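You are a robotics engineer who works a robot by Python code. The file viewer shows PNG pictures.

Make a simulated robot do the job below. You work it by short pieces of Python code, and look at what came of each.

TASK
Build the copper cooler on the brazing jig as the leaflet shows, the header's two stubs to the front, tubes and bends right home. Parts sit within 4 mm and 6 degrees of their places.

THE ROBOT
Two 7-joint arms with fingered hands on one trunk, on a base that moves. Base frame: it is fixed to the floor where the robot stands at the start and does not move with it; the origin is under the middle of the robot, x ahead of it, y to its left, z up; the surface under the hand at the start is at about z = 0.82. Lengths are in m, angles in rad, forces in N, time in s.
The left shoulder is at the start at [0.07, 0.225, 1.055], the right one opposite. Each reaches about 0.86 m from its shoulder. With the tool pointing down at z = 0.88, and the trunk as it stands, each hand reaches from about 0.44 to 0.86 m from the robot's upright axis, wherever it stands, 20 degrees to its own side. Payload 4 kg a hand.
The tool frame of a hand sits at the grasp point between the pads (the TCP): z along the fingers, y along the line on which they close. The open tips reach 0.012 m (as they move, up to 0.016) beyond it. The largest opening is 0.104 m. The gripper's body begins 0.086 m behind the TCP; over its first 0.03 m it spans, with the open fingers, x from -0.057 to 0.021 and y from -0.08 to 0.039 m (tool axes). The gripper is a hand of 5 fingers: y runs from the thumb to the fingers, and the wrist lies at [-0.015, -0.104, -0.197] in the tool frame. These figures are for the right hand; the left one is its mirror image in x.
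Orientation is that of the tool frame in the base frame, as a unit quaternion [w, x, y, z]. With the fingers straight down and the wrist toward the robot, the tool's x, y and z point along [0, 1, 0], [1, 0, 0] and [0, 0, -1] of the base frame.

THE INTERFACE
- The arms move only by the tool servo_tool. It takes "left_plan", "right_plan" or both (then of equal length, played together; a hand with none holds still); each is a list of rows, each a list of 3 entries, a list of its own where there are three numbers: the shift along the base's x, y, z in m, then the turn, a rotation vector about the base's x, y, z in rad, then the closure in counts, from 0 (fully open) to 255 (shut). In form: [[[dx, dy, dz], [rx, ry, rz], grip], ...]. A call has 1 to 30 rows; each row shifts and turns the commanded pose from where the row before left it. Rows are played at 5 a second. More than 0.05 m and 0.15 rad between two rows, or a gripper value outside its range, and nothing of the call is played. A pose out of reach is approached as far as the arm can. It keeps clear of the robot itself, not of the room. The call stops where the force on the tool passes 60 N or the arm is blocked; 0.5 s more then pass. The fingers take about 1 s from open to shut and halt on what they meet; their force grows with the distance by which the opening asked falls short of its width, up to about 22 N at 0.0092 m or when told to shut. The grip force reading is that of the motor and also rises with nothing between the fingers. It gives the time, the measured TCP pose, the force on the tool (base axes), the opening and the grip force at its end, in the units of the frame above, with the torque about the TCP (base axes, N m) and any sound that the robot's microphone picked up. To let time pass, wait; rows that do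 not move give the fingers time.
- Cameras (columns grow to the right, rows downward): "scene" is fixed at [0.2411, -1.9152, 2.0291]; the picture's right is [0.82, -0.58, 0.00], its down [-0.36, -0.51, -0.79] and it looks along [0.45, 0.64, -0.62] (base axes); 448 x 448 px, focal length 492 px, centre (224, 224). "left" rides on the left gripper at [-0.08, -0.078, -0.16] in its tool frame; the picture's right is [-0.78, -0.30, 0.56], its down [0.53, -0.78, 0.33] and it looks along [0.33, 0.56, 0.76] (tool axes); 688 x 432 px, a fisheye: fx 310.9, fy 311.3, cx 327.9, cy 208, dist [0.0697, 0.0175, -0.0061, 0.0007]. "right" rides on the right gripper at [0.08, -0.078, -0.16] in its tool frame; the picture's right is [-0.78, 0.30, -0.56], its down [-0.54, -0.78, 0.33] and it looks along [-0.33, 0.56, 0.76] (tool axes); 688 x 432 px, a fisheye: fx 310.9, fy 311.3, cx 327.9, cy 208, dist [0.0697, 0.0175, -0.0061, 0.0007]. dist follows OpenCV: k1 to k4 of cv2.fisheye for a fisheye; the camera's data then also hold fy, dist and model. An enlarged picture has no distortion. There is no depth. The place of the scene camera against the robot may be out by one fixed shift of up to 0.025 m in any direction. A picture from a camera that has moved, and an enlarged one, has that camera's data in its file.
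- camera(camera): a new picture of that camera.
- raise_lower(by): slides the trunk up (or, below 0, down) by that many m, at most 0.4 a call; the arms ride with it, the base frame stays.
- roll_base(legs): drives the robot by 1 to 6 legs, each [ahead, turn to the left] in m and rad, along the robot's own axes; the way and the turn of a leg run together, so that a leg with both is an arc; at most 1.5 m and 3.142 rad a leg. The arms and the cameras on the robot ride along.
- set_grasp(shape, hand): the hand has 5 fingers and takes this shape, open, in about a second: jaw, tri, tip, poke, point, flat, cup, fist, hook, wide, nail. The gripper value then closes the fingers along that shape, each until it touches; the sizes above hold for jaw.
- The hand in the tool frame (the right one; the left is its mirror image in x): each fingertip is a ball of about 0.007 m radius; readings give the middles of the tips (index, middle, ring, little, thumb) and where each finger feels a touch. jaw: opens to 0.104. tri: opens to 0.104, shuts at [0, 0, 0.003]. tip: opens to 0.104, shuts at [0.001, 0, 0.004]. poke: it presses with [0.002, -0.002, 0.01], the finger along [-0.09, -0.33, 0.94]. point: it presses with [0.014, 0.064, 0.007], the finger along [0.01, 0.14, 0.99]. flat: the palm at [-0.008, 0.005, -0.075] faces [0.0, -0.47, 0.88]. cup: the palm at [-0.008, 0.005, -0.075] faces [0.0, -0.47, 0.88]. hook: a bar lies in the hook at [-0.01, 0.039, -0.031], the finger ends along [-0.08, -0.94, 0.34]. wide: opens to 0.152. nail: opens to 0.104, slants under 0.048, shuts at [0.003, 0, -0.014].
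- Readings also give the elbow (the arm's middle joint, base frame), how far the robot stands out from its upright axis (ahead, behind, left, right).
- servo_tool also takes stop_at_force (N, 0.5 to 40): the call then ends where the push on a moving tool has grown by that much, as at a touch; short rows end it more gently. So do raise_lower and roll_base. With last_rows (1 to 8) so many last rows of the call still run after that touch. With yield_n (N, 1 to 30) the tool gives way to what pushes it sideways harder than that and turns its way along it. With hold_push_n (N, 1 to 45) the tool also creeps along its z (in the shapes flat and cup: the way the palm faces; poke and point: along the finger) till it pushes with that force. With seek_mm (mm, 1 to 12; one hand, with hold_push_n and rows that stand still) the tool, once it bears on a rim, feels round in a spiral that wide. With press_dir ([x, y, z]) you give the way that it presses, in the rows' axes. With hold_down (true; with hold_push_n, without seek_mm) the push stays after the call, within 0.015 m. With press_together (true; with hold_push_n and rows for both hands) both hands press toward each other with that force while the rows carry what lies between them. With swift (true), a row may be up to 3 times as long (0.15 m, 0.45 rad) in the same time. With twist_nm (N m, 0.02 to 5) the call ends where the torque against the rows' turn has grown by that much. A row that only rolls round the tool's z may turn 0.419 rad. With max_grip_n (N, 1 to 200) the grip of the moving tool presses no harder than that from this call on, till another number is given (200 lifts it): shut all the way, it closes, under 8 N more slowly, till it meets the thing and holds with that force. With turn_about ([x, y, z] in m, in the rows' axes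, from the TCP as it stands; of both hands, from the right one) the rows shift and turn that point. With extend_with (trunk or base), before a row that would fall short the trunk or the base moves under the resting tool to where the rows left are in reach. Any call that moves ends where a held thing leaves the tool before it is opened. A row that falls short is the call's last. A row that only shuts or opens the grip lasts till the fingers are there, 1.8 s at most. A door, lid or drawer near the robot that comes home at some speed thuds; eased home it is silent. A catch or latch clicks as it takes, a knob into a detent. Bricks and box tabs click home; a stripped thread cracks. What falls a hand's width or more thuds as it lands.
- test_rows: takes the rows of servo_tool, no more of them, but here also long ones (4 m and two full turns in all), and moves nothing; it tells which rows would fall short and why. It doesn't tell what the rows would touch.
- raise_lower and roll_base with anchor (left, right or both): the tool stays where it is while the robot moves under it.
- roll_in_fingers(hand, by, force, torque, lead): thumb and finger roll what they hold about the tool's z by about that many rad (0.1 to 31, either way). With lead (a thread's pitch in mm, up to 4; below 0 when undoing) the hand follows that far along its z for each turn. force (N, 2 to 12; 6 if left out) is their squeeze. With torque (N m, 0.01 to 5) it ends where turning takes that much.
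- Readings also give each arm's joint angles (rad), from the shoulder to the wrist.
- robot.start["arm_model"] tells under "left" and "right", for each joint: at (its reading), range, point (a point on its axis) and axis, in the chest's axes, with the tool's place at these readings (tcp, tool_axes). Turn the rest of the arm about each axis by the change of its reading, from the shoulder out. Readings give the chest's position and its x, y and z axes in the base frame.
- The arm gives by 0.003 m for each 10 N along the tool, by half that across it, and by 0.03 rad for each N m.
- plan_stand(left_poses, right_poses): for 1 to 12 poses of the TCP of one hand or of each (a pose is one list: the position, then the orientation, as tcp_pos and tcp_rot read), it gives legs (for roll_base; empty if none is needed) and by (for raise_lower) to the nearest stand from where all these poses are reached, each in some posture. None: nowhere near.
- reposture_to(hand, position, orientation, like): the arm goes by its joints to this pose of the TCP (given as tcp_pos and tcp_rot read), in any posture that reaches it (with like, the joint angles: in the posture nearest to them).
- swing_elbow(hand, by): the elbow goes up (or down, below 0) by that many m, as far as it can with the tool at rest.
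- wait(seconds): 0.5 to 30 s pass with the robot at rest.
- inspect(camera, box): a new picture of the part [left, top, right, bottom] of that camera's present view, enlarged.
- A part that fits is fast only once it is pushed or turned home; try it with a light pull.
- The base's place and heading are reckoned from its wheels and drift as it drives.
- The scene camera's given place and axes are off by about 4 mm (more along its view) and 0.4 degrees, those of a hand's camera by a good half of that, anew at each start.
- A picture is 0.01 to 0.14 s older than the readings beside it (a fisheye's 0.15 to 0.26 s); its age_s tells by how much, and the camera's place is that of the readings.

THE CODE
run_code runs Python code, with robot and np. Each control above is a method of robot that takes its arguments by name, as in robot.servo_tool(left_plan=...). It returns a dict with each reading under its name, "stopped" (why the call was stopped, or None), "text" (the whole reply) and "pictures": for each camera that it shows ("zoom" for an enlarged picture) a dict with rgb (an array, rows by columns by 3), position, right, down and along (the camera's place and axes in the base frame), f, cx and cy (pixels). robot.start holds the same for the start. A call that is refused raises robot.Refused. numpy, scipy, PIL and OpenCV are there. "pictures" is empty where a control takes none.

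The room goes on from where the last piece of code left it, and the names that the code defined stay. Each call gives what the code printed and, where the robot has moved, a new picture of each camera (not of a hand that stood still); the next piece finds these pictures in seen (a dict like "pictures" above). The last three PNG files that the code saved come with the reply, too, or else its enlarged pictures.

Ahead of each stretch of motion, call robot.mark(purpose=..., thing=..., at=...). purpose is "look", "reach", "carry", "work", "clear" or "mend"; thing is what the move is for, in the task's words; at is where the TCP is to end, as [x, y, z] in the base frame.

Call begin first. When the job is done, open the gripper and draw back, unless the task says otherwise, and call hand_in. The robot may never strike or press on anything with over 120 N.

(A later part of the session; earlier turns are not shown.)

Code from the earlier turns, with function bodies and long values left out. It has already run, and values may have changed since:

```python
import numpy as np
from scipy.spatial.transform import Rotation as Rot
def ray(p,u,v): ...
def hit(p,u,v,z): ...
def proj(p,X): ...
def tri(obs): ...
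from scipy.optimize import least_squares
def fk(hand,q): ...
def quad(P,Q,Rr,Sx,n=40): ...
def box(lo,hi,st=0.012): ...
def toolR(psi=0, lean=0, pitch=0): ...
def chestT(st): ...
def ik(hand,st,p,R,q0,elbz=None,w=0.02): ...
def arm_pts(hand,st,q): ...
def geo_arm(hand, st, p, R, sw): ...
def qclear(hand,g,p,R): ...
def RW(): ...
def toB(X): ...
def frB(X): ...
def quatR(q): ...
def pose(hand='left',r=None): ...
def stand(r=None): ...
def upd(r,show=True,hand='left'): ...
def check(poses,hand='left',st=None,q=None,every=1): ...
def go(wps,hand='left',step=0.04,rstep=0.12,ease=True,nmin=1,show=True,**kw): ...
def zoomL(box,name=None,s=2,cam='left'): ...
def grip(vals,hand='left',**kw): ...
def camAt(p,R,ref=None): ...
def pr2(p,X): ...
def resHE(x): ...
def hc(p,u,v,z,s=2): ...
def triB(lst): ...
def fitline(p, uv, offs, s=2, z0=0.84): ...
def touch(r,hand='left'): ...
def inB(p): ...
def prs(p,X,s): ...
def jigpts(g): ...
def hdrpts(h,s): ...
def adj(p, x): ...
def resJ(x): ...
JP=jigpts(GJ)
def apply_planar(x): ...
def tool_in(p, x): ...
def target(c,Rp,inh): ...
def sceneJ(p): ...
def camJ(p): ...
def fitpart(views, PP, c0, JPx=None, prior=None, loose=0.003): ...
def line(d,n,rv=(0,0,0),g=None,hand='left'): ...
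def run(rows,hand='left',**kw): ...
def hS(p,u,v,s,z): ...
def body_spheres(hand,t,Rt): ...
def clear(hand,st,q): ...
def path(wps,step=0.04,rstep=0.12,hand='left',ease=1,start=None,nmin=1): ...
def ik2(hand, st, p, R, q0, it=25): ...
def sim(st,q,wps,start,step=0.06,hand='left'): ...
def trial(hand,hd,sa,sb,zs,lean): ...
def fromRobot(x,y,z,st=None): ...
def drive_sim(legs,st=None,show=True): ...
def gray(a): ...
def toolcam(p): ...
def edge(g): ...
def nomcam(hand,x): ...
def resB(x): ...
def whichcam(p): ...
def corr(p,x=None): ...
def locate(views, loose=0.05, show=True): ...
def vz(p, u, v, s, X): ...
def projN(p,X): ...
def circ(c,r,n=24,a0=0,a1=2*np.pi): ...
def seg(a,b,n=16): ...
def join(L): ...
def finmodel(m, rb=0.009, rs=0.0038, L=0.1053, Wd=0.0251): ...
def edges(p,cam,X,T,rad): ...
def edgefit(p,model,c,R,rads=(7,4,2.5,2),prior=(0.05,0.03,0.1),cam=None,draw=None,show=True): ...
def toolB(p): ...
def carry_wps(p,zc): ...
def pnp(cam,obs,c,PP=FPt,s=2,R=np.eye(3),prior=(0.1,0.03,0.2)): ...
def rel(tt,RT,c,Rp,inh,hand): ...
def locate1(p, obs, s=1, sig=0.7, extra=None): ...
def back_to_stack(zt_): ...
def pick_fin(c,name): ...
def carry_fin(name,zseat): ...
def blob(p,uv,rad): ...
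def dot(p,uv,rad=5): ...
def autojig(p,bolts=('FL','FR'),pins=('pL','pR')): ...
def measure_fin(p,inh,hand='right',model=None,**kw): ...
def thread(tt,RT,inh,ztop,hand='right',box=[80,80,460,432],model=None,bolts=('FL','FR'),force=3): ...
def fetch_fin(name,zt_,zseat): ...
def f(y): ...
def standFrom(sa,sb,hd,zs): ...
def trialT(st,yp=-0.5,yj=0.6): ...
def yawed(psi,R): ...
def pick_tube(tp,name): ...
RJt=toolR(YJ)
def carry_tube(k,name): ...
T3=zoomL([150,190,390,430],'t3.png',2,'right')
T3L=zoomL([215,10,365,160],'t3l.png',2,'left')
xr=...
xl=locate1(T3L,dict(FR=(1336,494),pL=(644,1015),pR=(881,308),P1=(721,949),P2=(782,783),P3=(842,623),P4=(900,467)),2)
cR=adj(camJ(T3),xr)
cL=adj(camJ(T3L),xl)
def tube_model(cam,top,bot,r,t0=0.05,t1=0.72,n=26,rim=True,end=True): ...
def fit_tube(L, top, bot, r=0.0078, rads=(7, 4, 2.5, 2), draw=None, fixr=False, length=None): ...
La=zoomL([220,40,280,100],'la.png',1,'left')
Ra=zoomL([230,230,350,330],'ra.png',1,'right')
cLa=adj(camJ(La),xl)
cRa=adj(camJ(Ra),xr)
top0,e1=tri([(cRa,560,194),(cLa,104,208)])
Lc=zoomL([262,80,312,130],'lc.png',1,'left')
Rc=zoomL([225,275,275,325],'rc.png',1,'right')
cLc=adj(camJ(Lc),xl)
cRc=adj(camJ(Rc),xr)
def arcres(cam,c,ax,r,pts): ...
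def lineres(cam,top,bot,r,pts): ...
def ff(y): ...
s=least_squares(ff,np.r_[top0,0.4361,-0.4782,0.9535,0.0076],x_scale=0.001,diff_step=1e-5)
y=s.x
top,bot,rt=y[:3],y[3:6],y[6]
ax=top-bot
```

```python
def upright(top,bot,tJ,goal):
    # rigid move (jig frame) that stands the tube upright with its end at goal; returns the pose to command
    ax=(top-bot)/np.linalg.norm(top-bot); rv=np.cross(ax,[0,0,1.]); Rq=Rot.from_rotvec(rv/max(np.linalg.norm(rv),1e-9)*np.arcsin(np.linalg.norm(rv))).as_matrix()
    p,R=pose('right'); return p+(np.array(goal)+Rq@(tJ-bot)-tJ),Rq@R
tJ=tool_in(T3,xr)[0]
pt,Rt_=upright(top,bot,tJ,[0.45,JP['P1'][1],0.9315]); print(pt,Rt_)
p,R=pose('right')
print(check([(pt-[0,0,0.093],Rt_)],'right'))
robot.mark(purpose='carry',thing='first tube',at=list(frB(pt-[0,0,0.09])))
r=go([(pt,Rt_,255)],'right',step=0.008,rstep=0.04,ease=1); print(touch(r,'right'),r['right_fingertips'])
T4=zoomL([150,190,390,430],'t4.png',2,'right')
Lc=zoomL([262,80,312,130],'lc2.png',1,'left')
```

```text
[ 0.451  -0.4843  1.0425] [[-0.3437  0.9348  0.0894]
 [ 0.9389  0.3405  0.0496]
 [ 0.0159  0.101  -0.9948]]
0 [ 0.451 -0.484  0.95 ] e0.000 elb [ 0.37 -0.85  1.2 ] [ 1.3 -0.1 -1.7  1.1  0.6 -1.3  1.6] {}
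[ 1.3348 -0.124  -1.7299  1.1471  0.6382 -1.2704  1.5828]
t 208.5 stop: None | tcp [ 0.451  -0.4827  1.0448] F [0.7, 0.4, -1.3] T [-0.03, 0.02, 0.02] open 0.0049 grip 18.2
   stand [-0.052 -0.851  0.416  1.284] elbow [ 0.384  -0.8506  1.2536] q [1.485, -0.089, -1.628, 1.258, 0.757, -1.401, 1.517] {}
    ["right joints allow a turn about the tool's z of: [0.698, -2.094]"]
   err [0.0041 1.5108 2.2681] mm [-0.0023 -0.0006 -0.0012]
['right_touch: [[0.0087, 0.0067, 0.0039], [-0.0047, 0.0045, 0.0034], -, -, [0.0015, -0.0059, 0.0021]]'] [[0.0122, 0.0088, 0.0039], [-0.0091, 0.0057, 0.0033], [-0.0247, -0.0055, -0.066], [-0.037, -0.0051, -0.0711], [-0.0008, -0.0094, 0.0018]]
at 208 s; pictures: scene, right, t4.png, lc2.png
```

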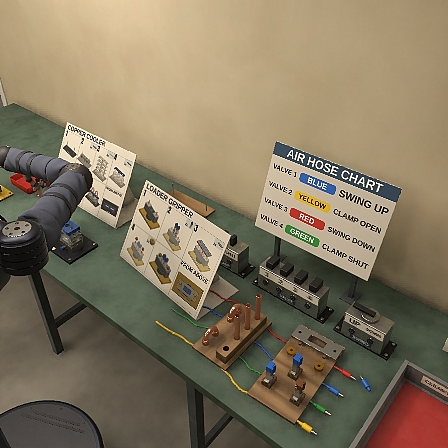

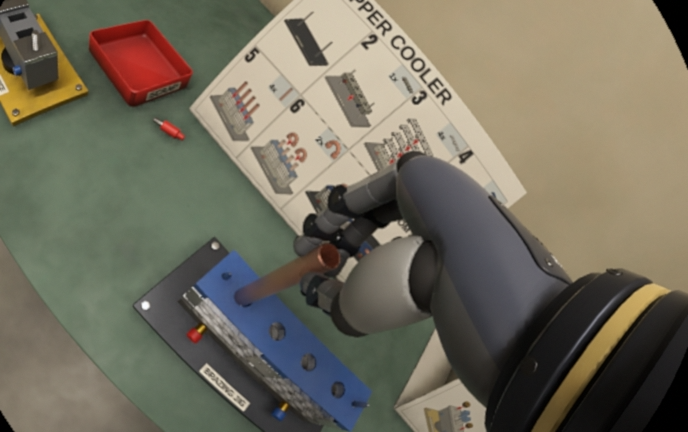

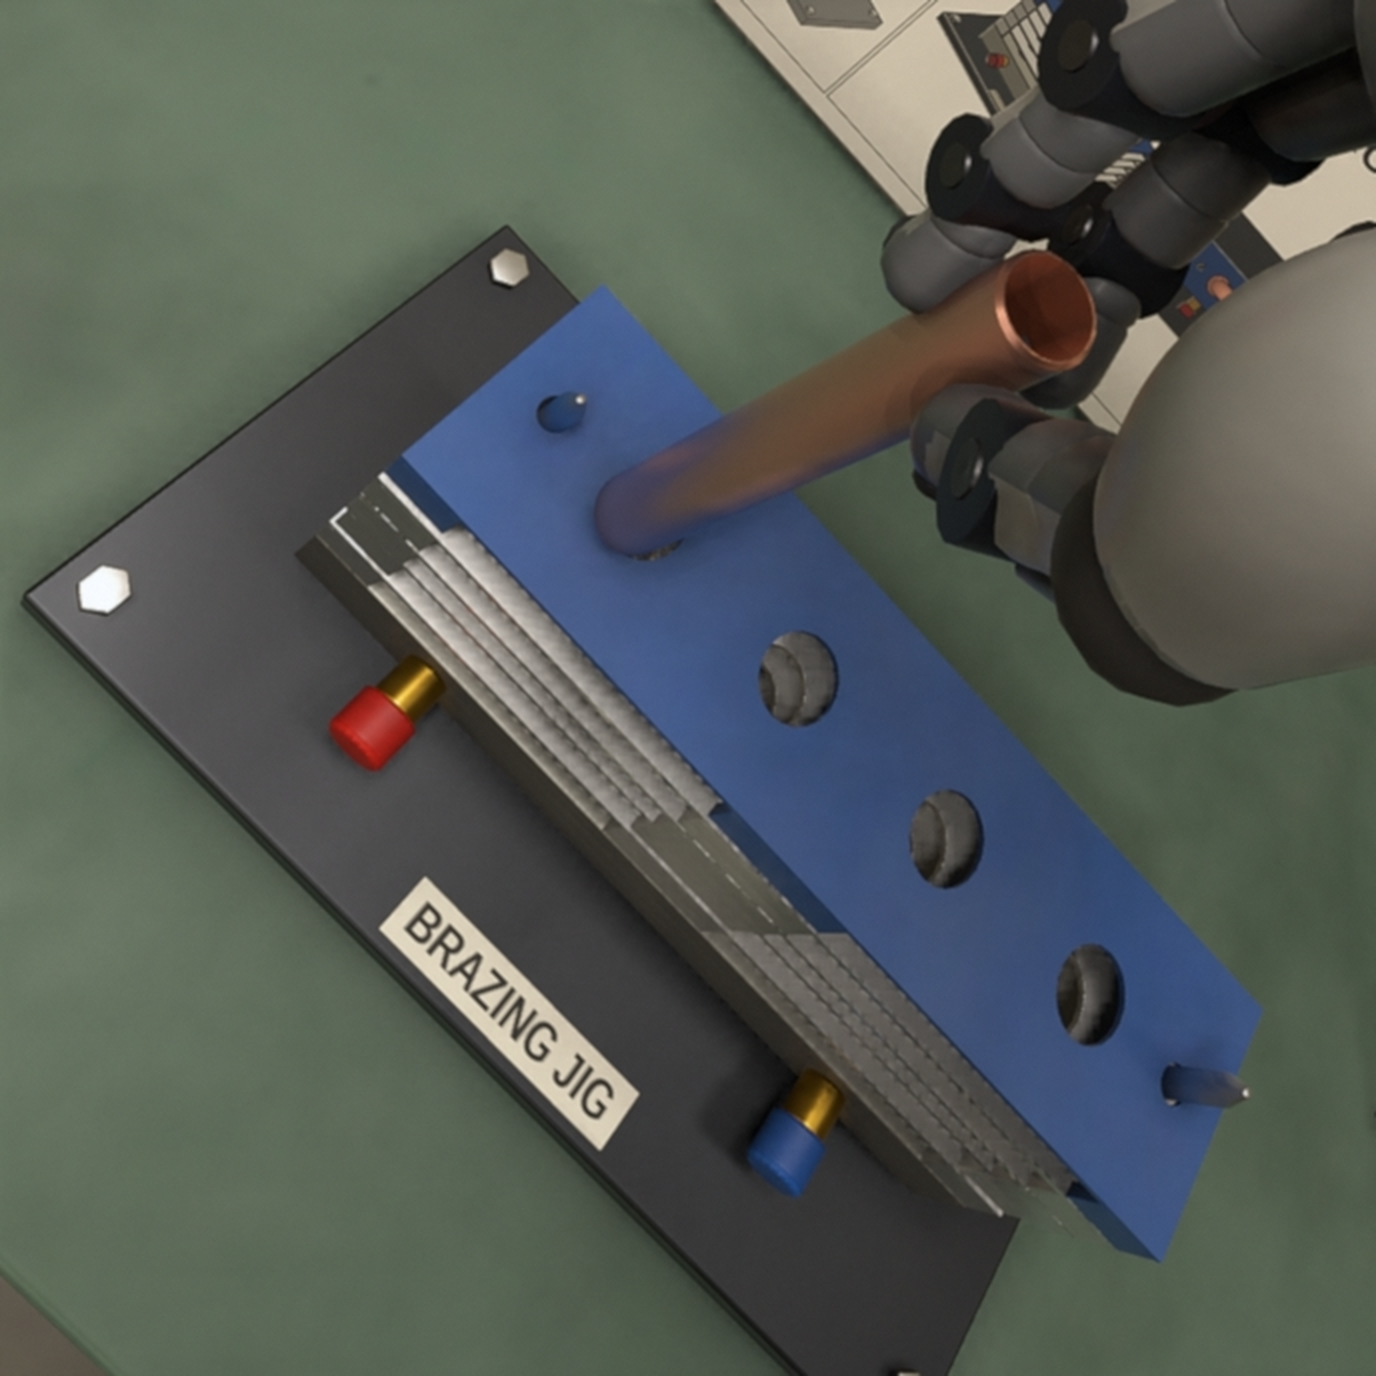

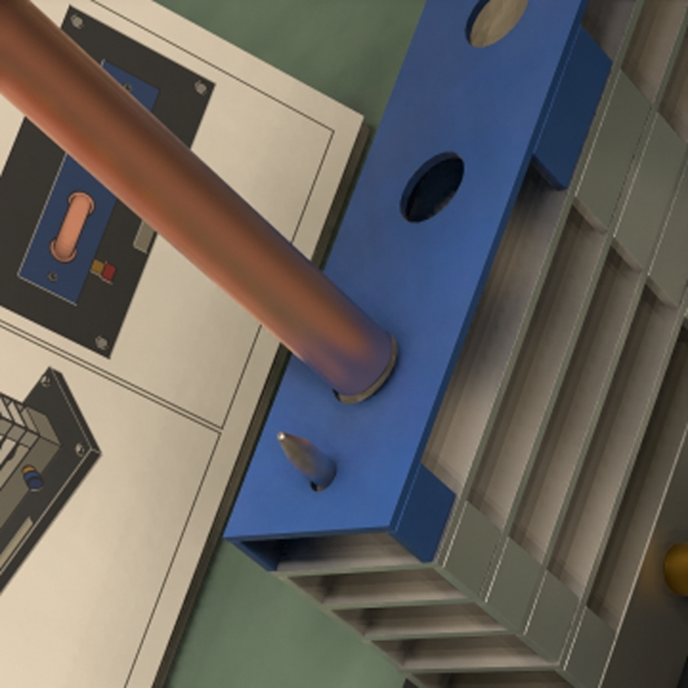

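```python
xr=locate1(T4,dict(FL=(104,589),BL=(509,267),pL=(581,400),pR=(1246,1094),P2=(798,678),P3=(946,838),P4=(1091,994)),2)
Ra=zoomL([230,230,350,330],'ra2.png',1,'right')
Rc=zoomL([222,275,272,325],'rc2.png',1,'right')
La=zoomL([220,40,280,100],'la2.png',1,'left')
cRa=adj(camJ(Ra),xr); cRc=adj(camJ(Rc),xr); cLa=adj(camJ(La),xl); cLc=adj(camJ(Lc),xl)
for cm in(cLc,cRc): print({k:np.round(proj(cm,JP[k]),1) for k in('pL','P1','P2')})
```

```text
cam corr [ 0.0005  0.0003  0.0002 -0.0006  0.0005  0.0029] [ 0.  -0.5 -0.2  0.7 -1.  -1.  -1.1 -0.7  0.8  1.   1.   0.6  0.7  0.1]
{'pL': array([280. , 437.3]), 'P1': array([365.3, 365.5]), 'P2': array([431.8, 185.1])}
{'pL': array([209.9, 105.2]), 'P1': array([333.1, 319.7]), 'P2': array([610.8, 617.7])}
at 208 s; pictures: ra2.png, rc2.png, la2.png
```

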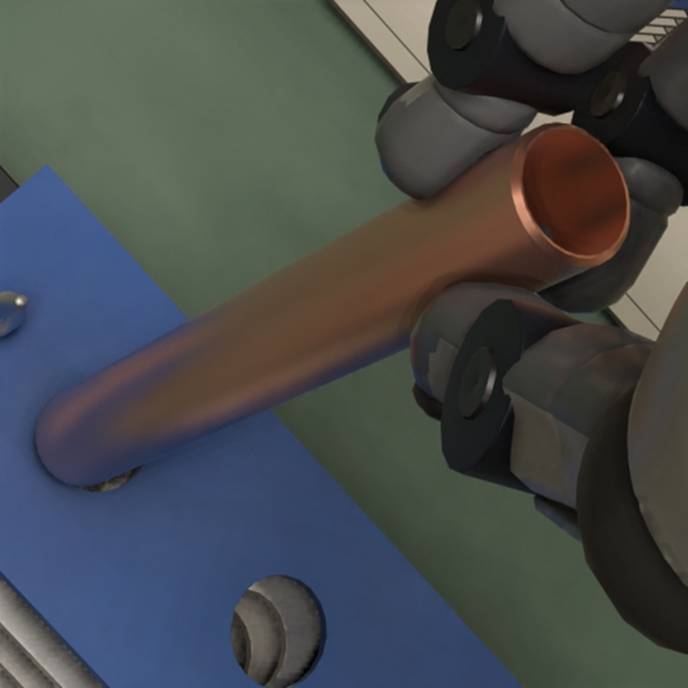

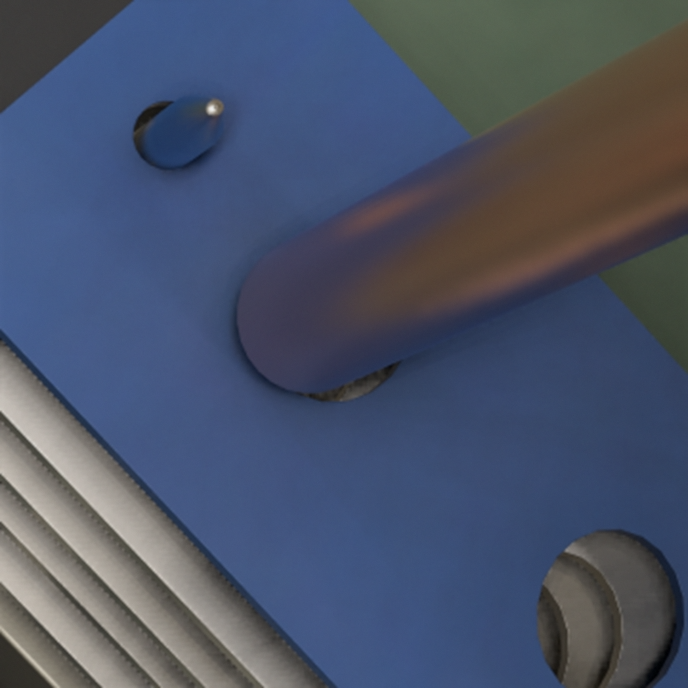

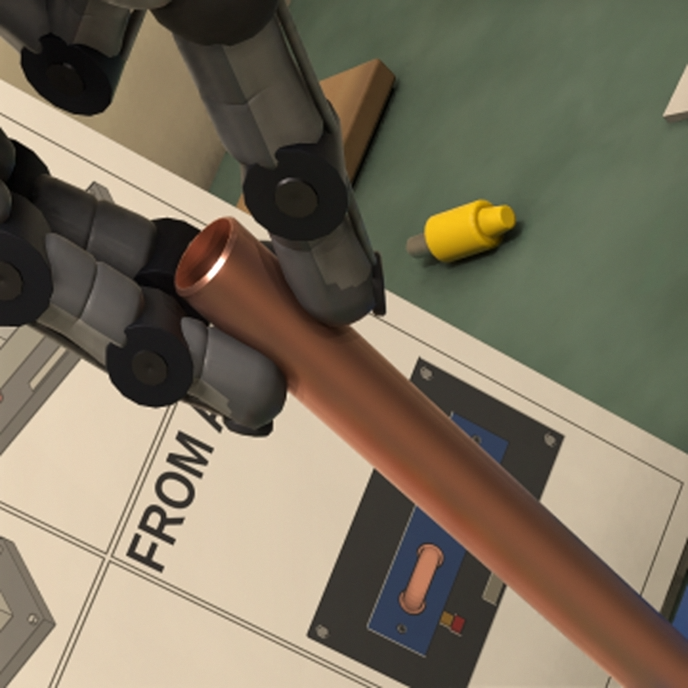

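```python
def ff(y):
    t,b,r=y[:3],y[3:6],0.0079; ax=(t-b)/np.linalg.norm(t-b)
    return np.r_[arcres(cRc,b,ax,r,[(238,318),(246,352),(268,380),(305,394),(245,284)]),arcres(cLc,b,ax,r,[(391,343),(387,363),(371,384),(348,396)]),
      lineres(cRc,t,b,r,[(350,210),(472,138),(402,360),(600,275),(687,236)]),
      lineres(cRa,t,b,r,[(410,198),(405,350)]),proj(cRa,t)-(572,195),proj(cLa,t)-(206,256)]
s=least_squares(ff,np.r_[0.45,-0.478,1.06,0.447,-0.478,0.932],x_scale=0.001,diff_step=1e-5); y=s.x
top,bot=y[:3],y[3:6]; ax=top-bot; print(top,bot,np.linalg.norm(ax),np.degrees(ax[:2]/np.linalg.norm(ax))); print(np.round(s.fun,1))
print(tool_in(T4,xr)[0],pose('right')[0])
```

```text
[ 0.4504 -0.4797  1.0587] [ 0.4473 -0.4766  0.9299] 0.1289254798270983 [ 1.3941 -1.3906]
[ 0.3 -0.3 -0.2 -0.9  0.5  1.3  0.9 -0.2 -1.3 -1.6  2.2 -0.9  1.5  1.   0.8  0.2 -0.3 -1.   1.5 -1.3]
[ 0.4513 -0.4825  1.0449] [ 0.451  -0.4827  1.0448]
at 208 s; pictures: none, as the robot has not moved
```

```python
tJ=tool_in(T4,xr)[0]
pt,Rt_=upright(top,bot,tJ,[0.45,JP['P1'][1],0.9290]); p,R=pose('right'); rv=Rot.from_matrix(Rt_@R.T).as_rotvec(); print(pt-p,rv)
rows=line(pt-p,2,rv,hand='right')+line([0,0,-0.002],1,hand='right')+line([0,0,-0.024],6,hand='right')
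r=run(rows,'right',stop_at_force=4); print(touch(r,'right'),r['right_fingertips'])
T5=zoomL([150,190,390,430],'t5.png',1,'right')
T5L=zoomL([215,10,365,160],'t5l.png',1,'left')
```

```text
[-0.0001  0.0005 -0.0007] [-0.0243 -0.0243 -0.    ]
t 211.5 stop: None | tcp [ 0.449  -0.4844  1.0172] F [-0.2, 0.9, -1.1] T [0.08, 0.01, -0.03] open 0.0062 grip 15.2
   stand [-0.052 -0.851  0.416  1.285] elbow [ 0.3747 -0.8437  1.2311] q [1.403, -0.112, -1.62, 1.223, 0.661, -1.412, 1.499] {}
    ["right joints allow a turn about the tool's z of: [0.524, -2.094]"]
['right_touch: [[0.0081, 0.0116, 0.005], [-0.0056, 0.0042, 0.0014], -, -, [0.0014, -0.003, 0.0021]]'] [[0.0094, 0.0142, 0.0048], [-0.009, 0.0034, 0.0007], [-0.0247, -0.0055, -0.066], [-0.037, -0.0051, -0.0711], [0.0004, -0.0078, 0.0005]]
at 211 s; pictures: scene, right, t5.png, t5l.png
```

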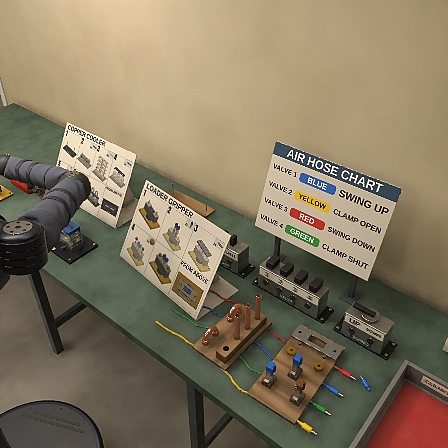

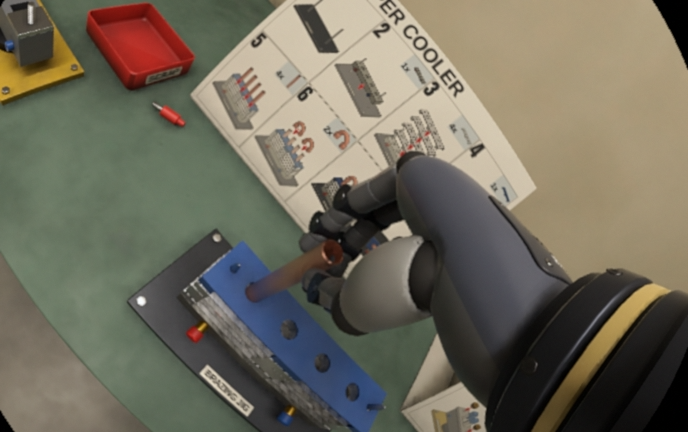

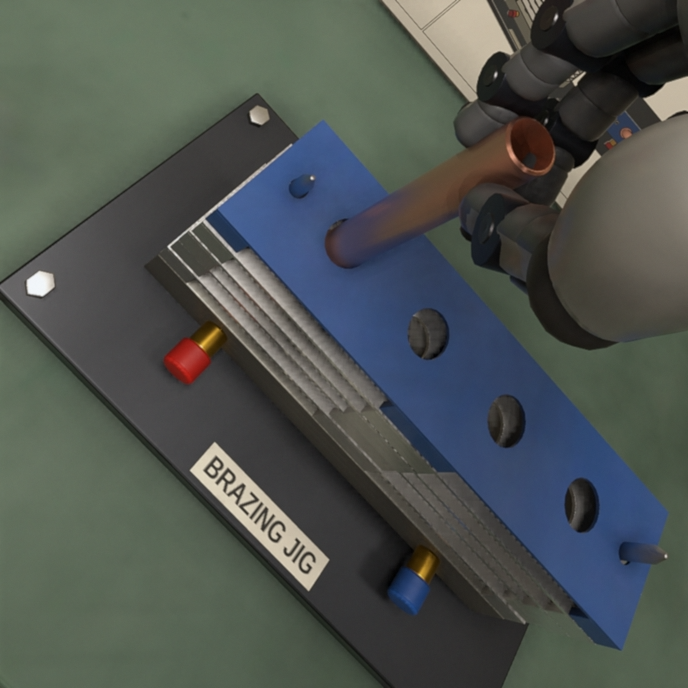

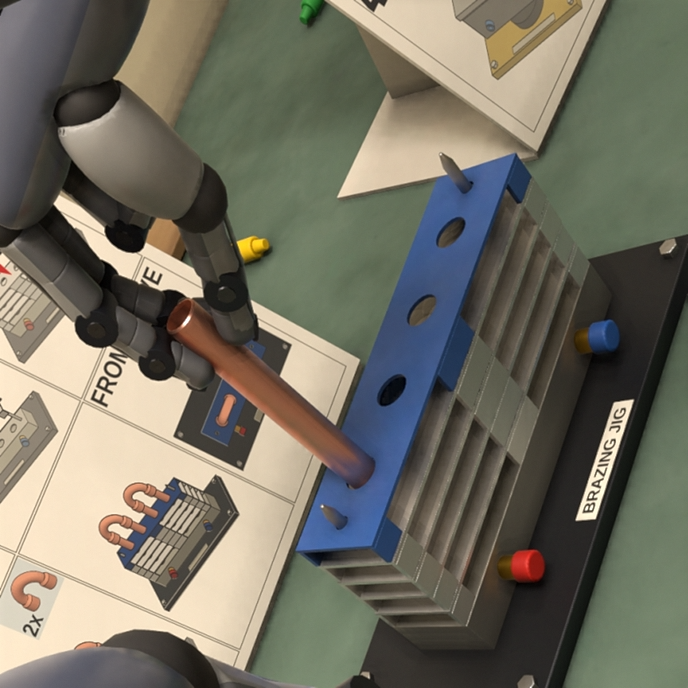

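```python
xr=locate1(T5,dict(FL=(41,283),BL=(259,115),pL=(313,178),pR=(665,556),P2=(428,334),P3=(506,421),P4=(581,505)),1)
cR=adj(camJ(T5),xr); cL=adj(camJ(T5L),xl)
top,e=tri([(cR,531,147),(cL,182,316)]); print(top,e,tool_in(T5,xr)[0])
```

```text
cam corr [ 0.001   0.0008 -0.0004 -0.0008 -0.0005  0.0019] [-0.1  0.   0.3  0.2 -0.2  0.3 -0.1  0.9 -0.3 -0.  -0.  -0.4  0.4 -1. ]
[ 0.4525 -0.4786  1.031 ] [np.float64(0.00045386015281729495), np.float64(0.00045386015281715535)] [ 0.4499 -0.4837  1.0169]
at 211 s; pictures: none, as the robot has not moved
```

```python
robot.mark(purpose='carry',thing='first tube',at=list(frB([0.448,-0.484,0.956])))
rows=line([-0.0015,0,-0.005],1,hand='right')+line([0,0,-0.060],12,hand='right')
r=run(rows,'right',stop_at_force=5); print(touch(r,'right'),r['right_fingertips'])
T5=zoomL([150,190,390,430],'t5.png',1,'right')
T5L=zoomL([215,10,365,160],'t5l.png',1,'left')
```

```text
t 212.6 stop: stopped in row 3 (right hand): the force on the tool changed by as much as was asked; the commanded pose now lies on the row's line, as far along as the tool got | tcp [ 0.4484 -0.4821  1.0148] F [0.1, 0.5, 0.7] T [0.05, 0.0, 0.03] open 0.0034 grip 21.3
   stand [-0.052 -0.851  0.416  1.285] elbow [ 0.3741 -0.8456  1.2289] q [1.398, -0.113, -1.618, 1.222, 0.654, -1.414, 1.497] {}
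    ["right joints allow a turn about the tool's z of: [0.524, -2.094]", "stopped in row 3 (right hand): the force on the tool changed by as much as was asked; the commanded pose now lies on the row's line, as far along as the tool got"]
['right_touch: [[0.0084, 0.01, 0.005], [-0.0053, 0.0048, 0.0025], -, -, [-0.0008, -0.0035, 0.0015]]'] [[0.0098, 0.0131, 0.0046], [-0.0097, 0.0016, 0.0018], [-0.0247, -0.0055, -0.066], [-0.037, -0.0051, -0.0711], [-0.0021, -0.0065, 0.0012]]
at 213 s; pictures: scene, right, t5.png, t5l.png
```

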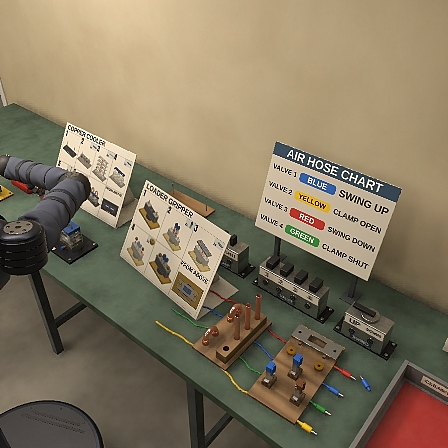

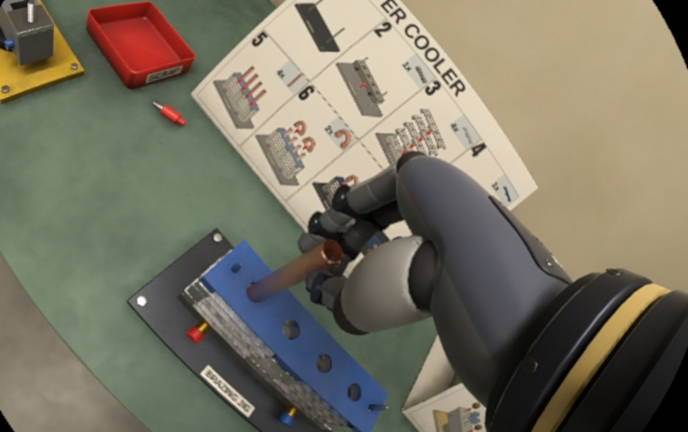

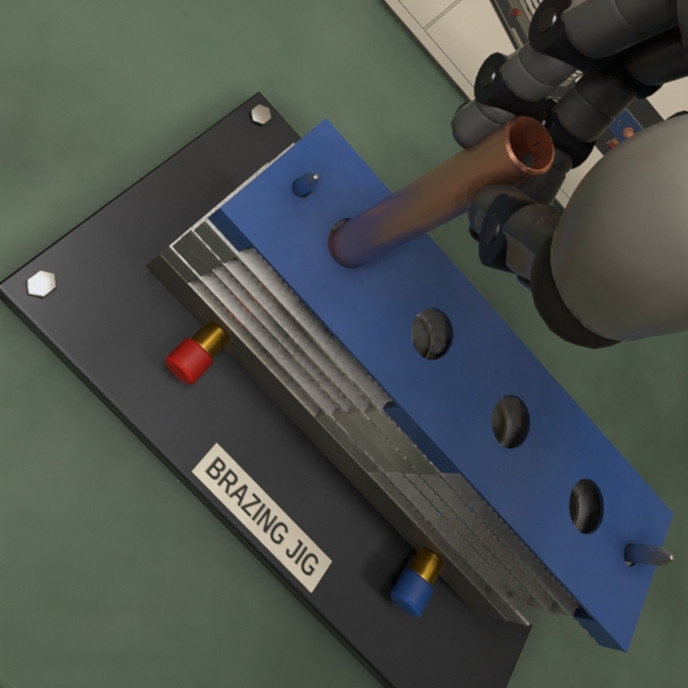

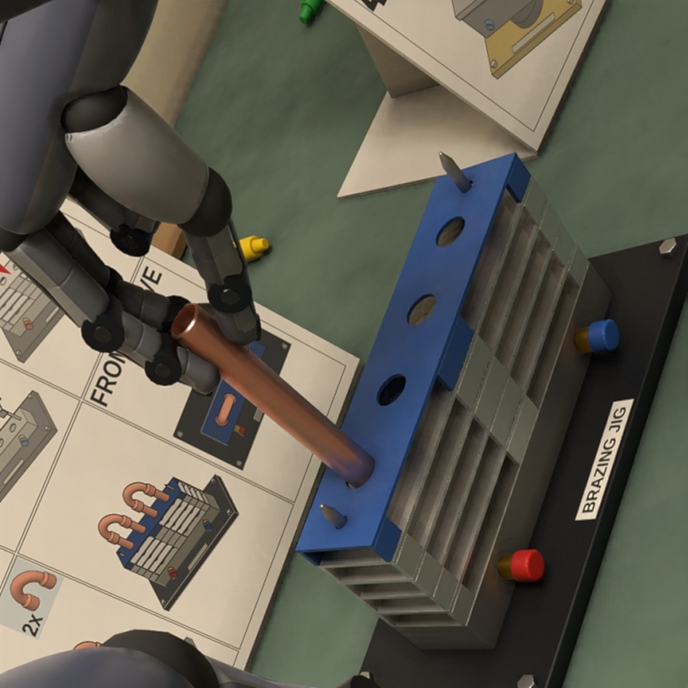

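```python
xr=locate1(T5,dict(FL=(41,284),BL=(261,114),pL=(316,177),pR=(671,558),P2=(432,334),P3=(511,421),P4=(586,506)),1)
Ra=zoomL([230,230,350,330],'ra2.png',1,'right')
Lc=zoomL([250,65,320,135],'lc2.png',1,'left')
cRa=adj(camJ(Ra),xr); cLc=adj(camJ(Lc),xl)
for cm in(cLc,cRa): print({k:np.round(proj(cm,JP[k]),1) for k in('pL','P1','P2')},proj(cm,[0.45,JP['P1'][1],1.028]))
```

```text
cam corr [ 0.0017  0.0009 -0.0011 -0.0003 -0.0006  0.0001] [ 0.4 -0.6 -0.3  0.3 -0.2  0.3  0.1  0.3 -0.4  0.1 -0.4  0.3  0.6 -0.8]
{'pL': array([303.7, 491.3]), 'P1': array([389. , 419.5]), 'P2': array([455.5, 239.1])} [19.6776 85.18  ]
{'pL': array([ 80.9, 248.3]), 'P1': array([161.2, 405.4]), 'P2': array([355.3, 619.7])} [579.3245 200.1946]
at 213 s; pictures: ra2.png, lc2.png
```

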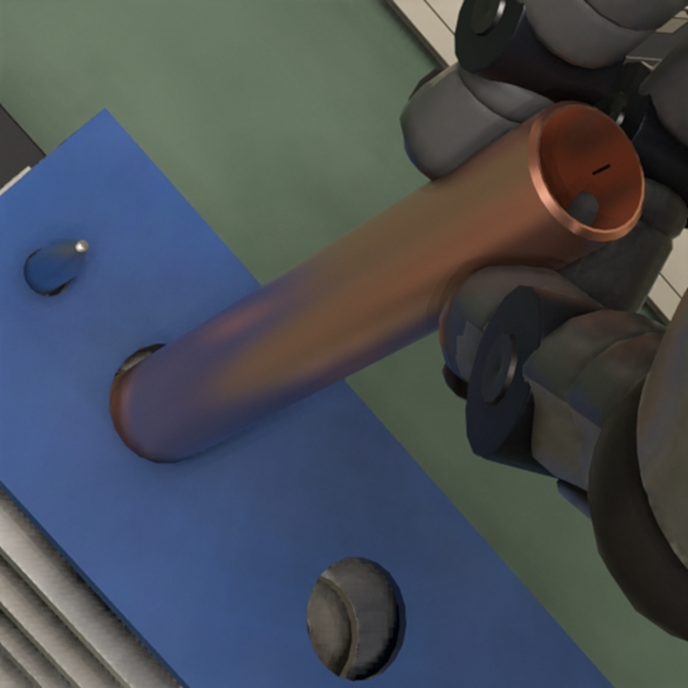

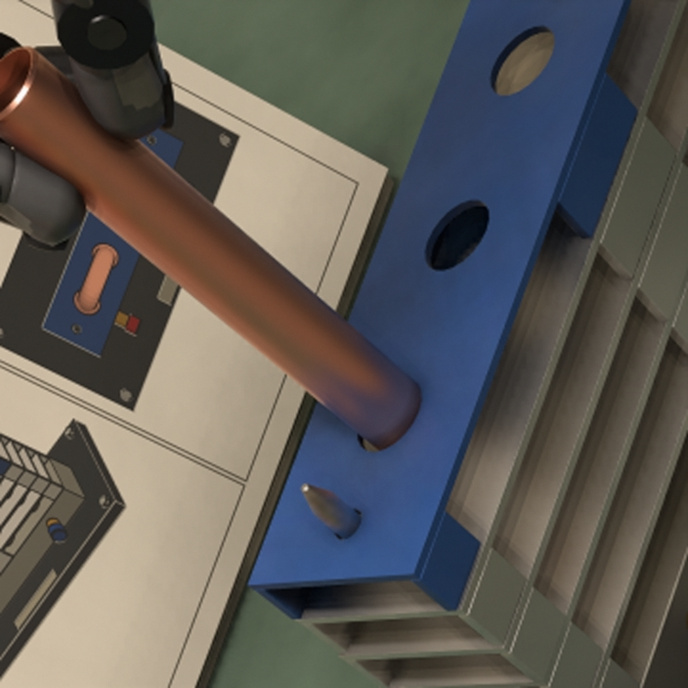

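```python
top,e=tri([(cRa,587,171),(cLc,10,83)]); print(top,e)
hole=np.array([0.45,JP['P1'][1],0.9267]); d=(top-hole)[:2]; d/=np.linalg.norm(d); atp=hole-np.r_[0.001*d,0]
tJ=tool_in(T5,xr)[0]
pt,Rt_=upright(top,atp,tJ,hole+[0,0,0.0015]); p,R=pose('right'); rv=Rot.from_matrix(Rt_@R.T).as_rotvec(); print(pt-p,rv)
rows=line(pt-p,2,rv,hand='right')+line([0,0,-0.002],1,hand='right')+line([0,0,-0.060],12,hand='right')
r=run(rows,'right',stop_at_force=5,max_grip_n=10); print(touch(r,'right'),r['right_fingertips'])
T5=zoomL([150,190,390,430],'t5.png',1,'right')
T5L=zoomL([215,10,365,160],'t5l.png',1,'left')
```

```text
[ 0.4511 -0.4775  1.0298] [np.float64(0.0008717885875537938), np.float64(0.00087178858755375)]
[-0.0008 -0.001   0.0015] [ 0.0203 -0.0166 -0.    ]
t 216.3 stop: stopped in row 15 (right hand): the force on the tool changed by as much as was asked; the commanded pose now lies on the row's line, as far along as the tool got | tcp [ 0.4479 -0.4857  0.9578] F [0.9, 0.0, 0.1] T [0.04, -0.01, 0.03] open 0.0042 grip 9.2
   stand [-0.052 -0.851  0.416  1.283] elbow [ 0.3656 -0.8435  1.1893] q [1.276, -0.117, -1.641, 1.189, 0.515, -1.358, 1.541] {}
    ["right joints allow a turn about the tool's z of: [0.524, -2.094]", "stopped in row 15 (right hand): the force on the tool changed by as much as was asked; the commanded pose now lies on the row's line, as far along as the tool got"]
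['right_touch: [[0.0096, 0.01, 0.005], [-0.003, 0.0046, 0.0005], -, -, [0.0003, -0.0033, 0.0023]]'] [[0.0124, 0.0128, 0.005], [-0.0085, 0.003, 0.0012], [-0.0253, -0.0043, -0.0659], [-0.037, -0.0051, -0.0711], [-0.0024, -0.0081, 0.0015]]
at 216 s; pictures: scene, right, t5.png, t5l.png
```

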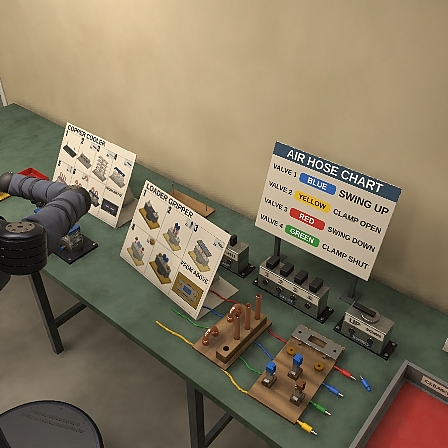

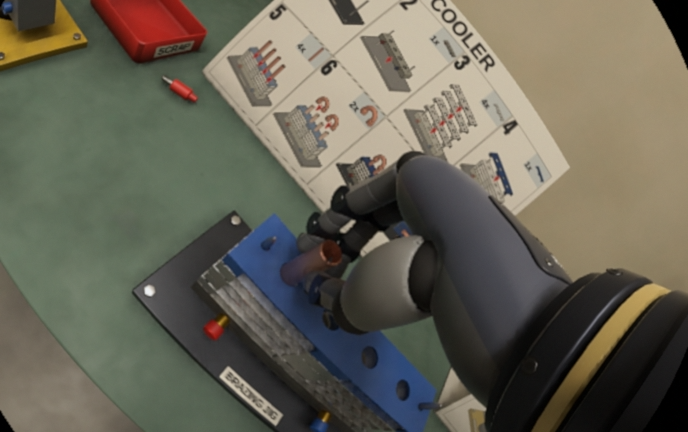

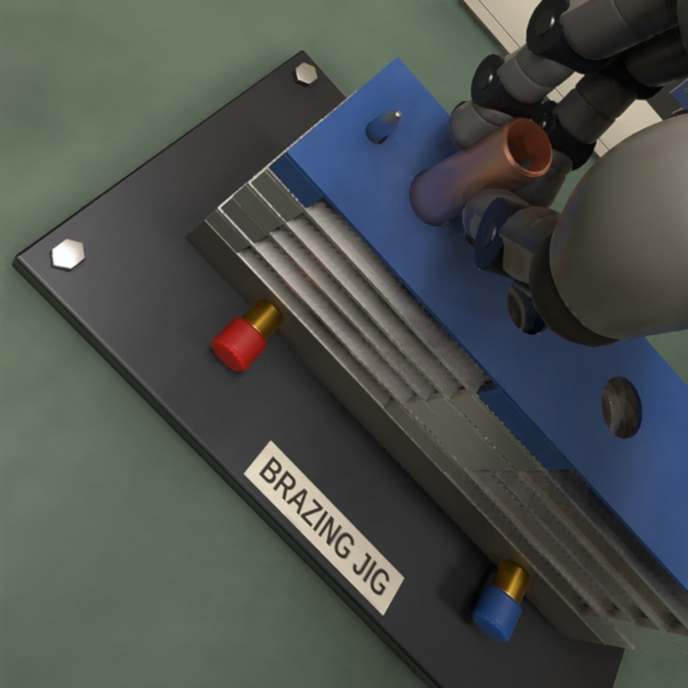

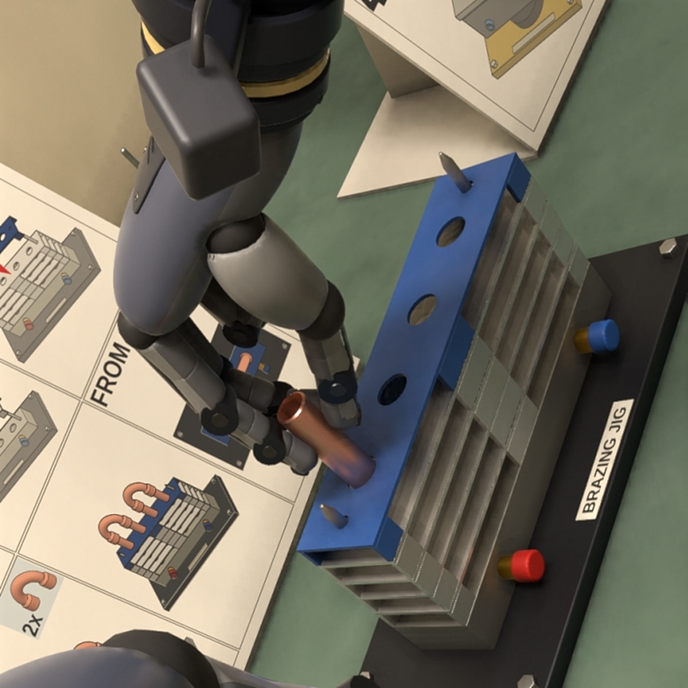

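```python
def tubetop(p,x,u,v,k):
    cm=adj(camJ(p),x); zs=np.arange(0.94,1.06,0.0001); P=np.c_[np.full(len(zs),0.45),np.full(len(zs),JP['P%d'%(k+1)][1]),zs]; d=np.linalg.norm(projN(cm,P)-[u,v],axis=1); return round(zs[d.argmin()],4),round(d.min(),1)
LB=[265,70,315,120]
A0=zoomL(LB,'a0.png',1,'left')
robot.mark(purpose='work',thing='first tube',at=list(frB([0.448,-0.4855,0.953])))
rows=line([0,0,0],1,hand='right')+line([0,0,-0.010],5,hand='right')
r=run(rows,'right',stop_at_force=16,max_grip_n=200); print(touch(r,'right'),r['right_fingertips'])
A1=zoomL(LB,'a1.png',1,'left')
```

```text
t 218.5 stop: stopped in row 6 (right hand): the force on the tool changed by as much as was asked; the commanded pose now lies on the row's line, as far along as the tool got | tcp [ 0.4621 -0.4933  0.9496] F [5.7, 0.8, 0.0] T [0.02, 0.01, -0.04] open 0.0003 grip 22.0
   stand [-0.051 -0.851  0.415  1.283] elbow [ 0.3626 -0.8496  1.1833] q [1.262, -0.105, -1.644, 1.171, 0.494, -1.354, 1.546] {}
    ["right joints allow a turn about the tool's z of: [0.524, -2.094]", "stopped in row 6 (right hand): the force on the tool changed by as much as was asked; the commanded pose now lies on the row's line, as far along as the tool got"]
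['right_touch: [[0.0132, 0.0, 0.001], -, -, -, -]'] [[0.0097, 0.0004, 0.0034], [-0.009, -0.0068, -0.0022], [-0.0253, -0.0043, -0.0659], [-0.0372, -0.0049, -0.0713], [0.0002, 0.0114, -0.0064]]
at 219 s; pictures: scene, right, a0.png, a1.png
```

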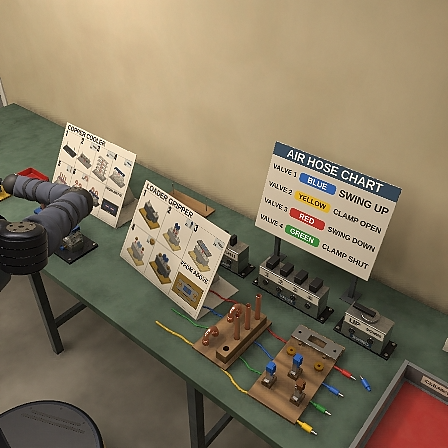

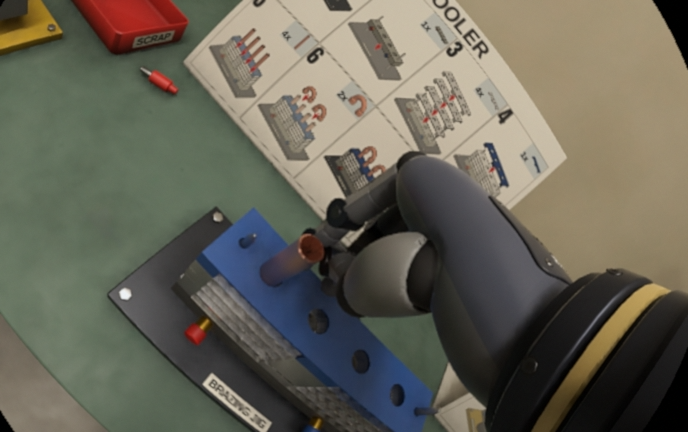

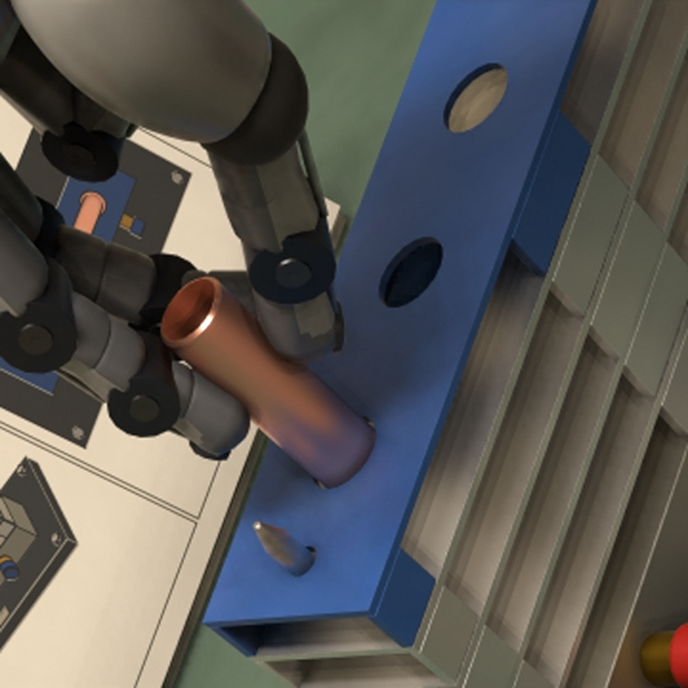

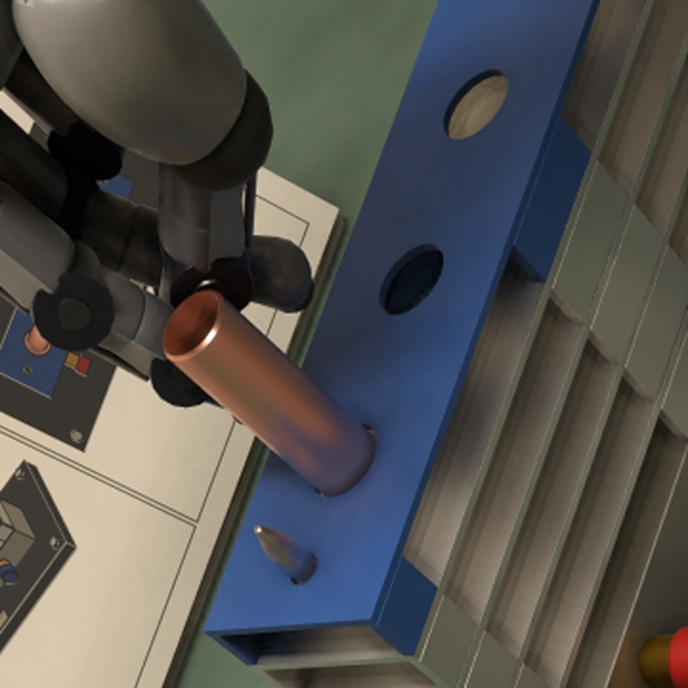

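```python
p,R=pose('right'); f=RJt[:,1]; ex=RJt[:,0]
g=np.array([0.45,JP['P1'][1],0.959])-0.001*f+0.001*ex-[0.0009,0.0005,0]
robot.mark(purpose='mend',thing='first tube',at=list(frB(g)))
r=run(line(-0.003*ex+[0,0,0.002],2,g=165,hand='right'),'right')
r=go([(g,RJt,165)],'right',step=0.008,rstep=0.04,ease=1); print(touch(r,'right'),r['right_fingertips'])
T5=zoomL([150,190,390,430],'t5.png',1,'right')
T5L=zoomL([215,10,365,160],'t5l.png',1,'left')
```

```text
t 219.4 stop: None | tcp [ 0.457  -0.4952  0.9507] F [0.7, 0.3, 0.3] T [0.01, 0.01, 0.04] open 0.0277 grip 0.0
   stand [-0.051 -0.851  0.415  1.284] elbow [ 0.3665 -0.8542  1.1826] q [1.262, -0.096, -1.642, 1.194, 0.496, -1.358, 1.548] {}
    ["right joints allow a turn about the tool's z of: [0.524, -2.094]"]
t 220.8 stop: None | tcp [ 0.4481 -0.4787  0.9593] F [0.8, 0.1, -0.2] T [0.03, 0.02, 0.01] open 0.0348 grip 0.0
   stand [-0.051 -0.851  0.413  1.284] elbow [ 0.3565 -0.838   1.1921] q [1.278, -0.155, -1.557, 1.065, 0.648, -1.335, 1.398] {}
    ["right joints allow a turn about the tool's z of: [0.349, -1.745]"]
   err [0.2382 0.0219 0.3   ] mm [-0.0014 -0.0015  0.0018]
[] [[0.0087, 0.0262, 0.0029], [-0.0081, 0.0251, 0.0036], [-0.0255, -0.0068, -0.0568], [-0.0365, -0.0079, -0.0623], [0.0, -0.0264, 0.0023]]
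at 221 s; pictures: scene, right, t5.png, t5l.png
```

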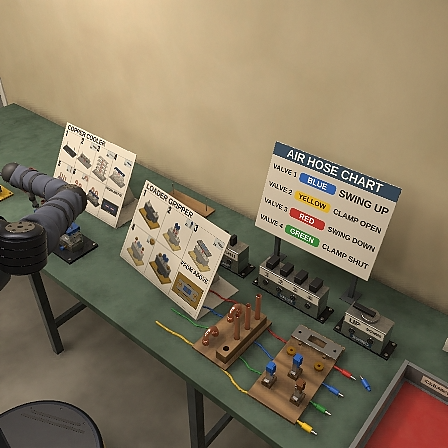

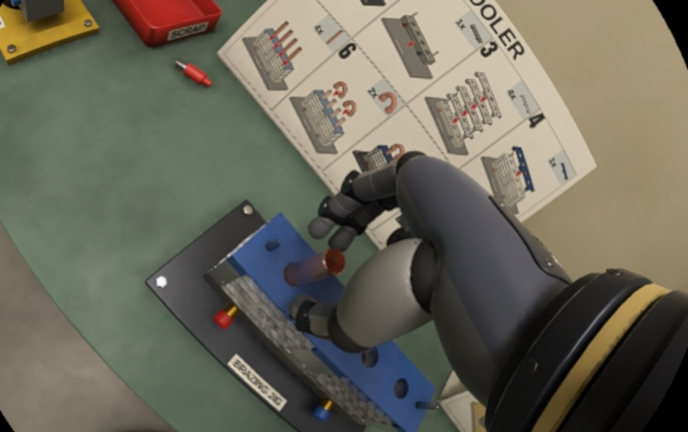

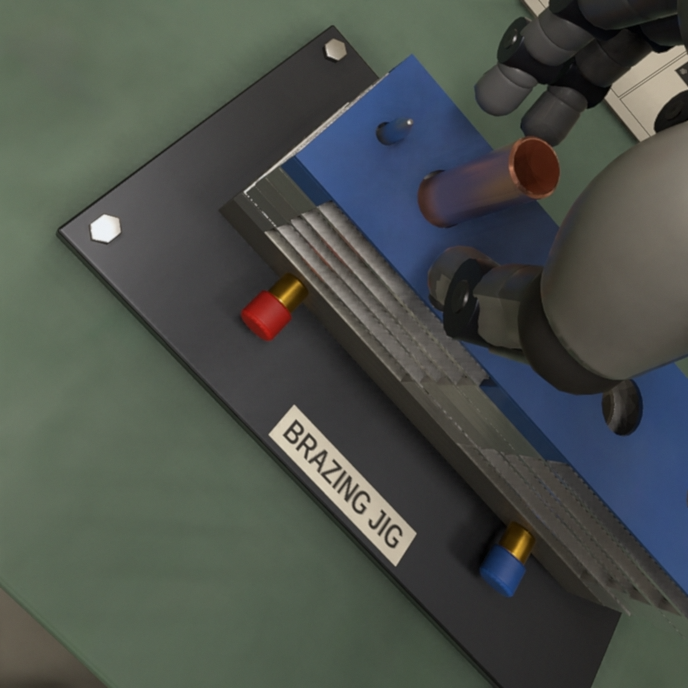

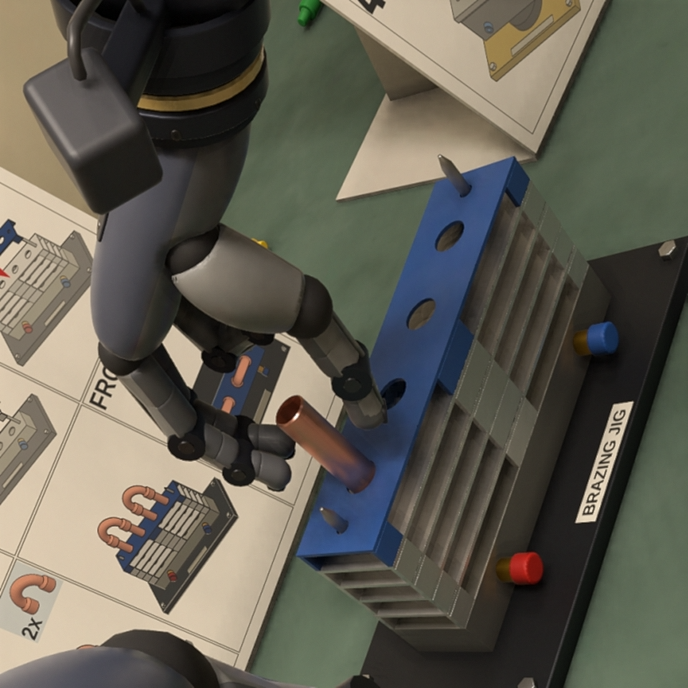

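```python
xr=locate1(T5,dict(FL=(105,228),BL=(335,48),pL=(409,123),P3=(622,407)),1)
xl=locate1(T5L,dict(FR=(668,250),pL=(322,511),pR=(440,157),P3=(421,314),P4=(449,236)),1)
cR=adj(camJ(T5),xr); cL=adj(camJ(T5L),xl)
top,e=tri([(cR,535,167),(cL,290,411)]); tJ,RJ_=tool_in(T5,xr); print(top,e,tJ,RJ_.T@(top-tJ))
print(hit(cR,535,167,top[2]))
```

```text
cam corr [ 0.0011 -0.0003 -0.0019  0.001  -0.0013 -0.0006] [-0.1 -1.   0.2  0.3 -0.5  1.2  0.4 -0.5]
  cam corr [ 0.0003 -0.0001 -0.0005  0.0008  0.0011  0.    ] [-0.1 -0.5 -0.1 -0.3  0.3  0.5 -0.1  0.1  0.2  0.2]
[ 0.4505 -0.4792  0.9734] [np.float64(0.0007031874345541915), np.float64(0.000703187434554071)] [ 0.4494 -0.4788  0.9575] [-0.0007  0.0009 -0.0158]
[ 0.451  -0.4787  0.9734]
at 221 s; pictures: none, as the robot has not moved
```

```python
robot.mark(purpose='work',thing='first tube',at=list(frB([0.448,-0.4787,0.955])))
r=grip([215,238],'right'); print(touch(r,'right'))
A0=zoomL(LB,'a0.png',1,'left')
r=run(line([0,0,-0.008],5,hand='right'),'right',stop_at_force=12); print(touch(r,'right'),r['right_fingertips'])
A1=zoomL(LB,'a1.png',1,'left')
```

```text
t 222.7 stop: None | tcp [ 0.4481 -0.4784  0.9588] F [-0.5, -0.6, 0.3] T [-0.01, -0.04, 0.03] open 0.01 grip 6.9
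   stand [-0.051 -0.851  0.413  1.284] elbow [ 0.3559 -0.8374  1.1929] q [1.278, -0.155, -1.557, 1.065, 0.646, -1.333, 1.4] {}
    ["right joints allow a turn about the tool's z of: [0.349, -1.745]"]
[[0.0082, 0.0098, 0.0037], [-0.0091, 0.012, 0.004], [-0.025, -0.0063, -0.0611], [-0.0366, -0.0084, -0.0665], [0.0006, -0.0124, 0.0018]]
['right_touch: [[0.0041, 0.0069, 0.004], [-0.0057, 0.0088, 0.0045], -, -, [-0.0005, -0.0058, 0.0018]]']
t 224.0 stop: None | tcp [ 0.4487 -0.4775  0.9565] F [-0.6, -0.2, 6.7] T [0.0, -0.05, 0.04] open 0.011 grip 9.9
   stand [-0.051 -0.851  0.413  1.284] elbow [ 0.355  -0.8348  1.1856] q [1.269, -0.161, -1.56, 1.052, 0.635, -1.323, 1.4] {}
    ["right joints allow a turn about the tool's z of: [0.349, -1.745]"]
['right_touch: [[0.0034, 0.0059, 0.0029], [-0.0065, 0.0075, 0.0031], -, -, [-0.0009, -0.0063, 0.0025]]'] [[0.0089, 0.0073, 0.003], [-0.0098, 0.0117, 0.0027], [-0.024, -0.0044, -0.0653], [-0.0374, -0.0059, -0.0697], [0.0004, -0.0107, 0.0022]]
at 224 s; pictures: scene, right, a0.png, a1.png
```

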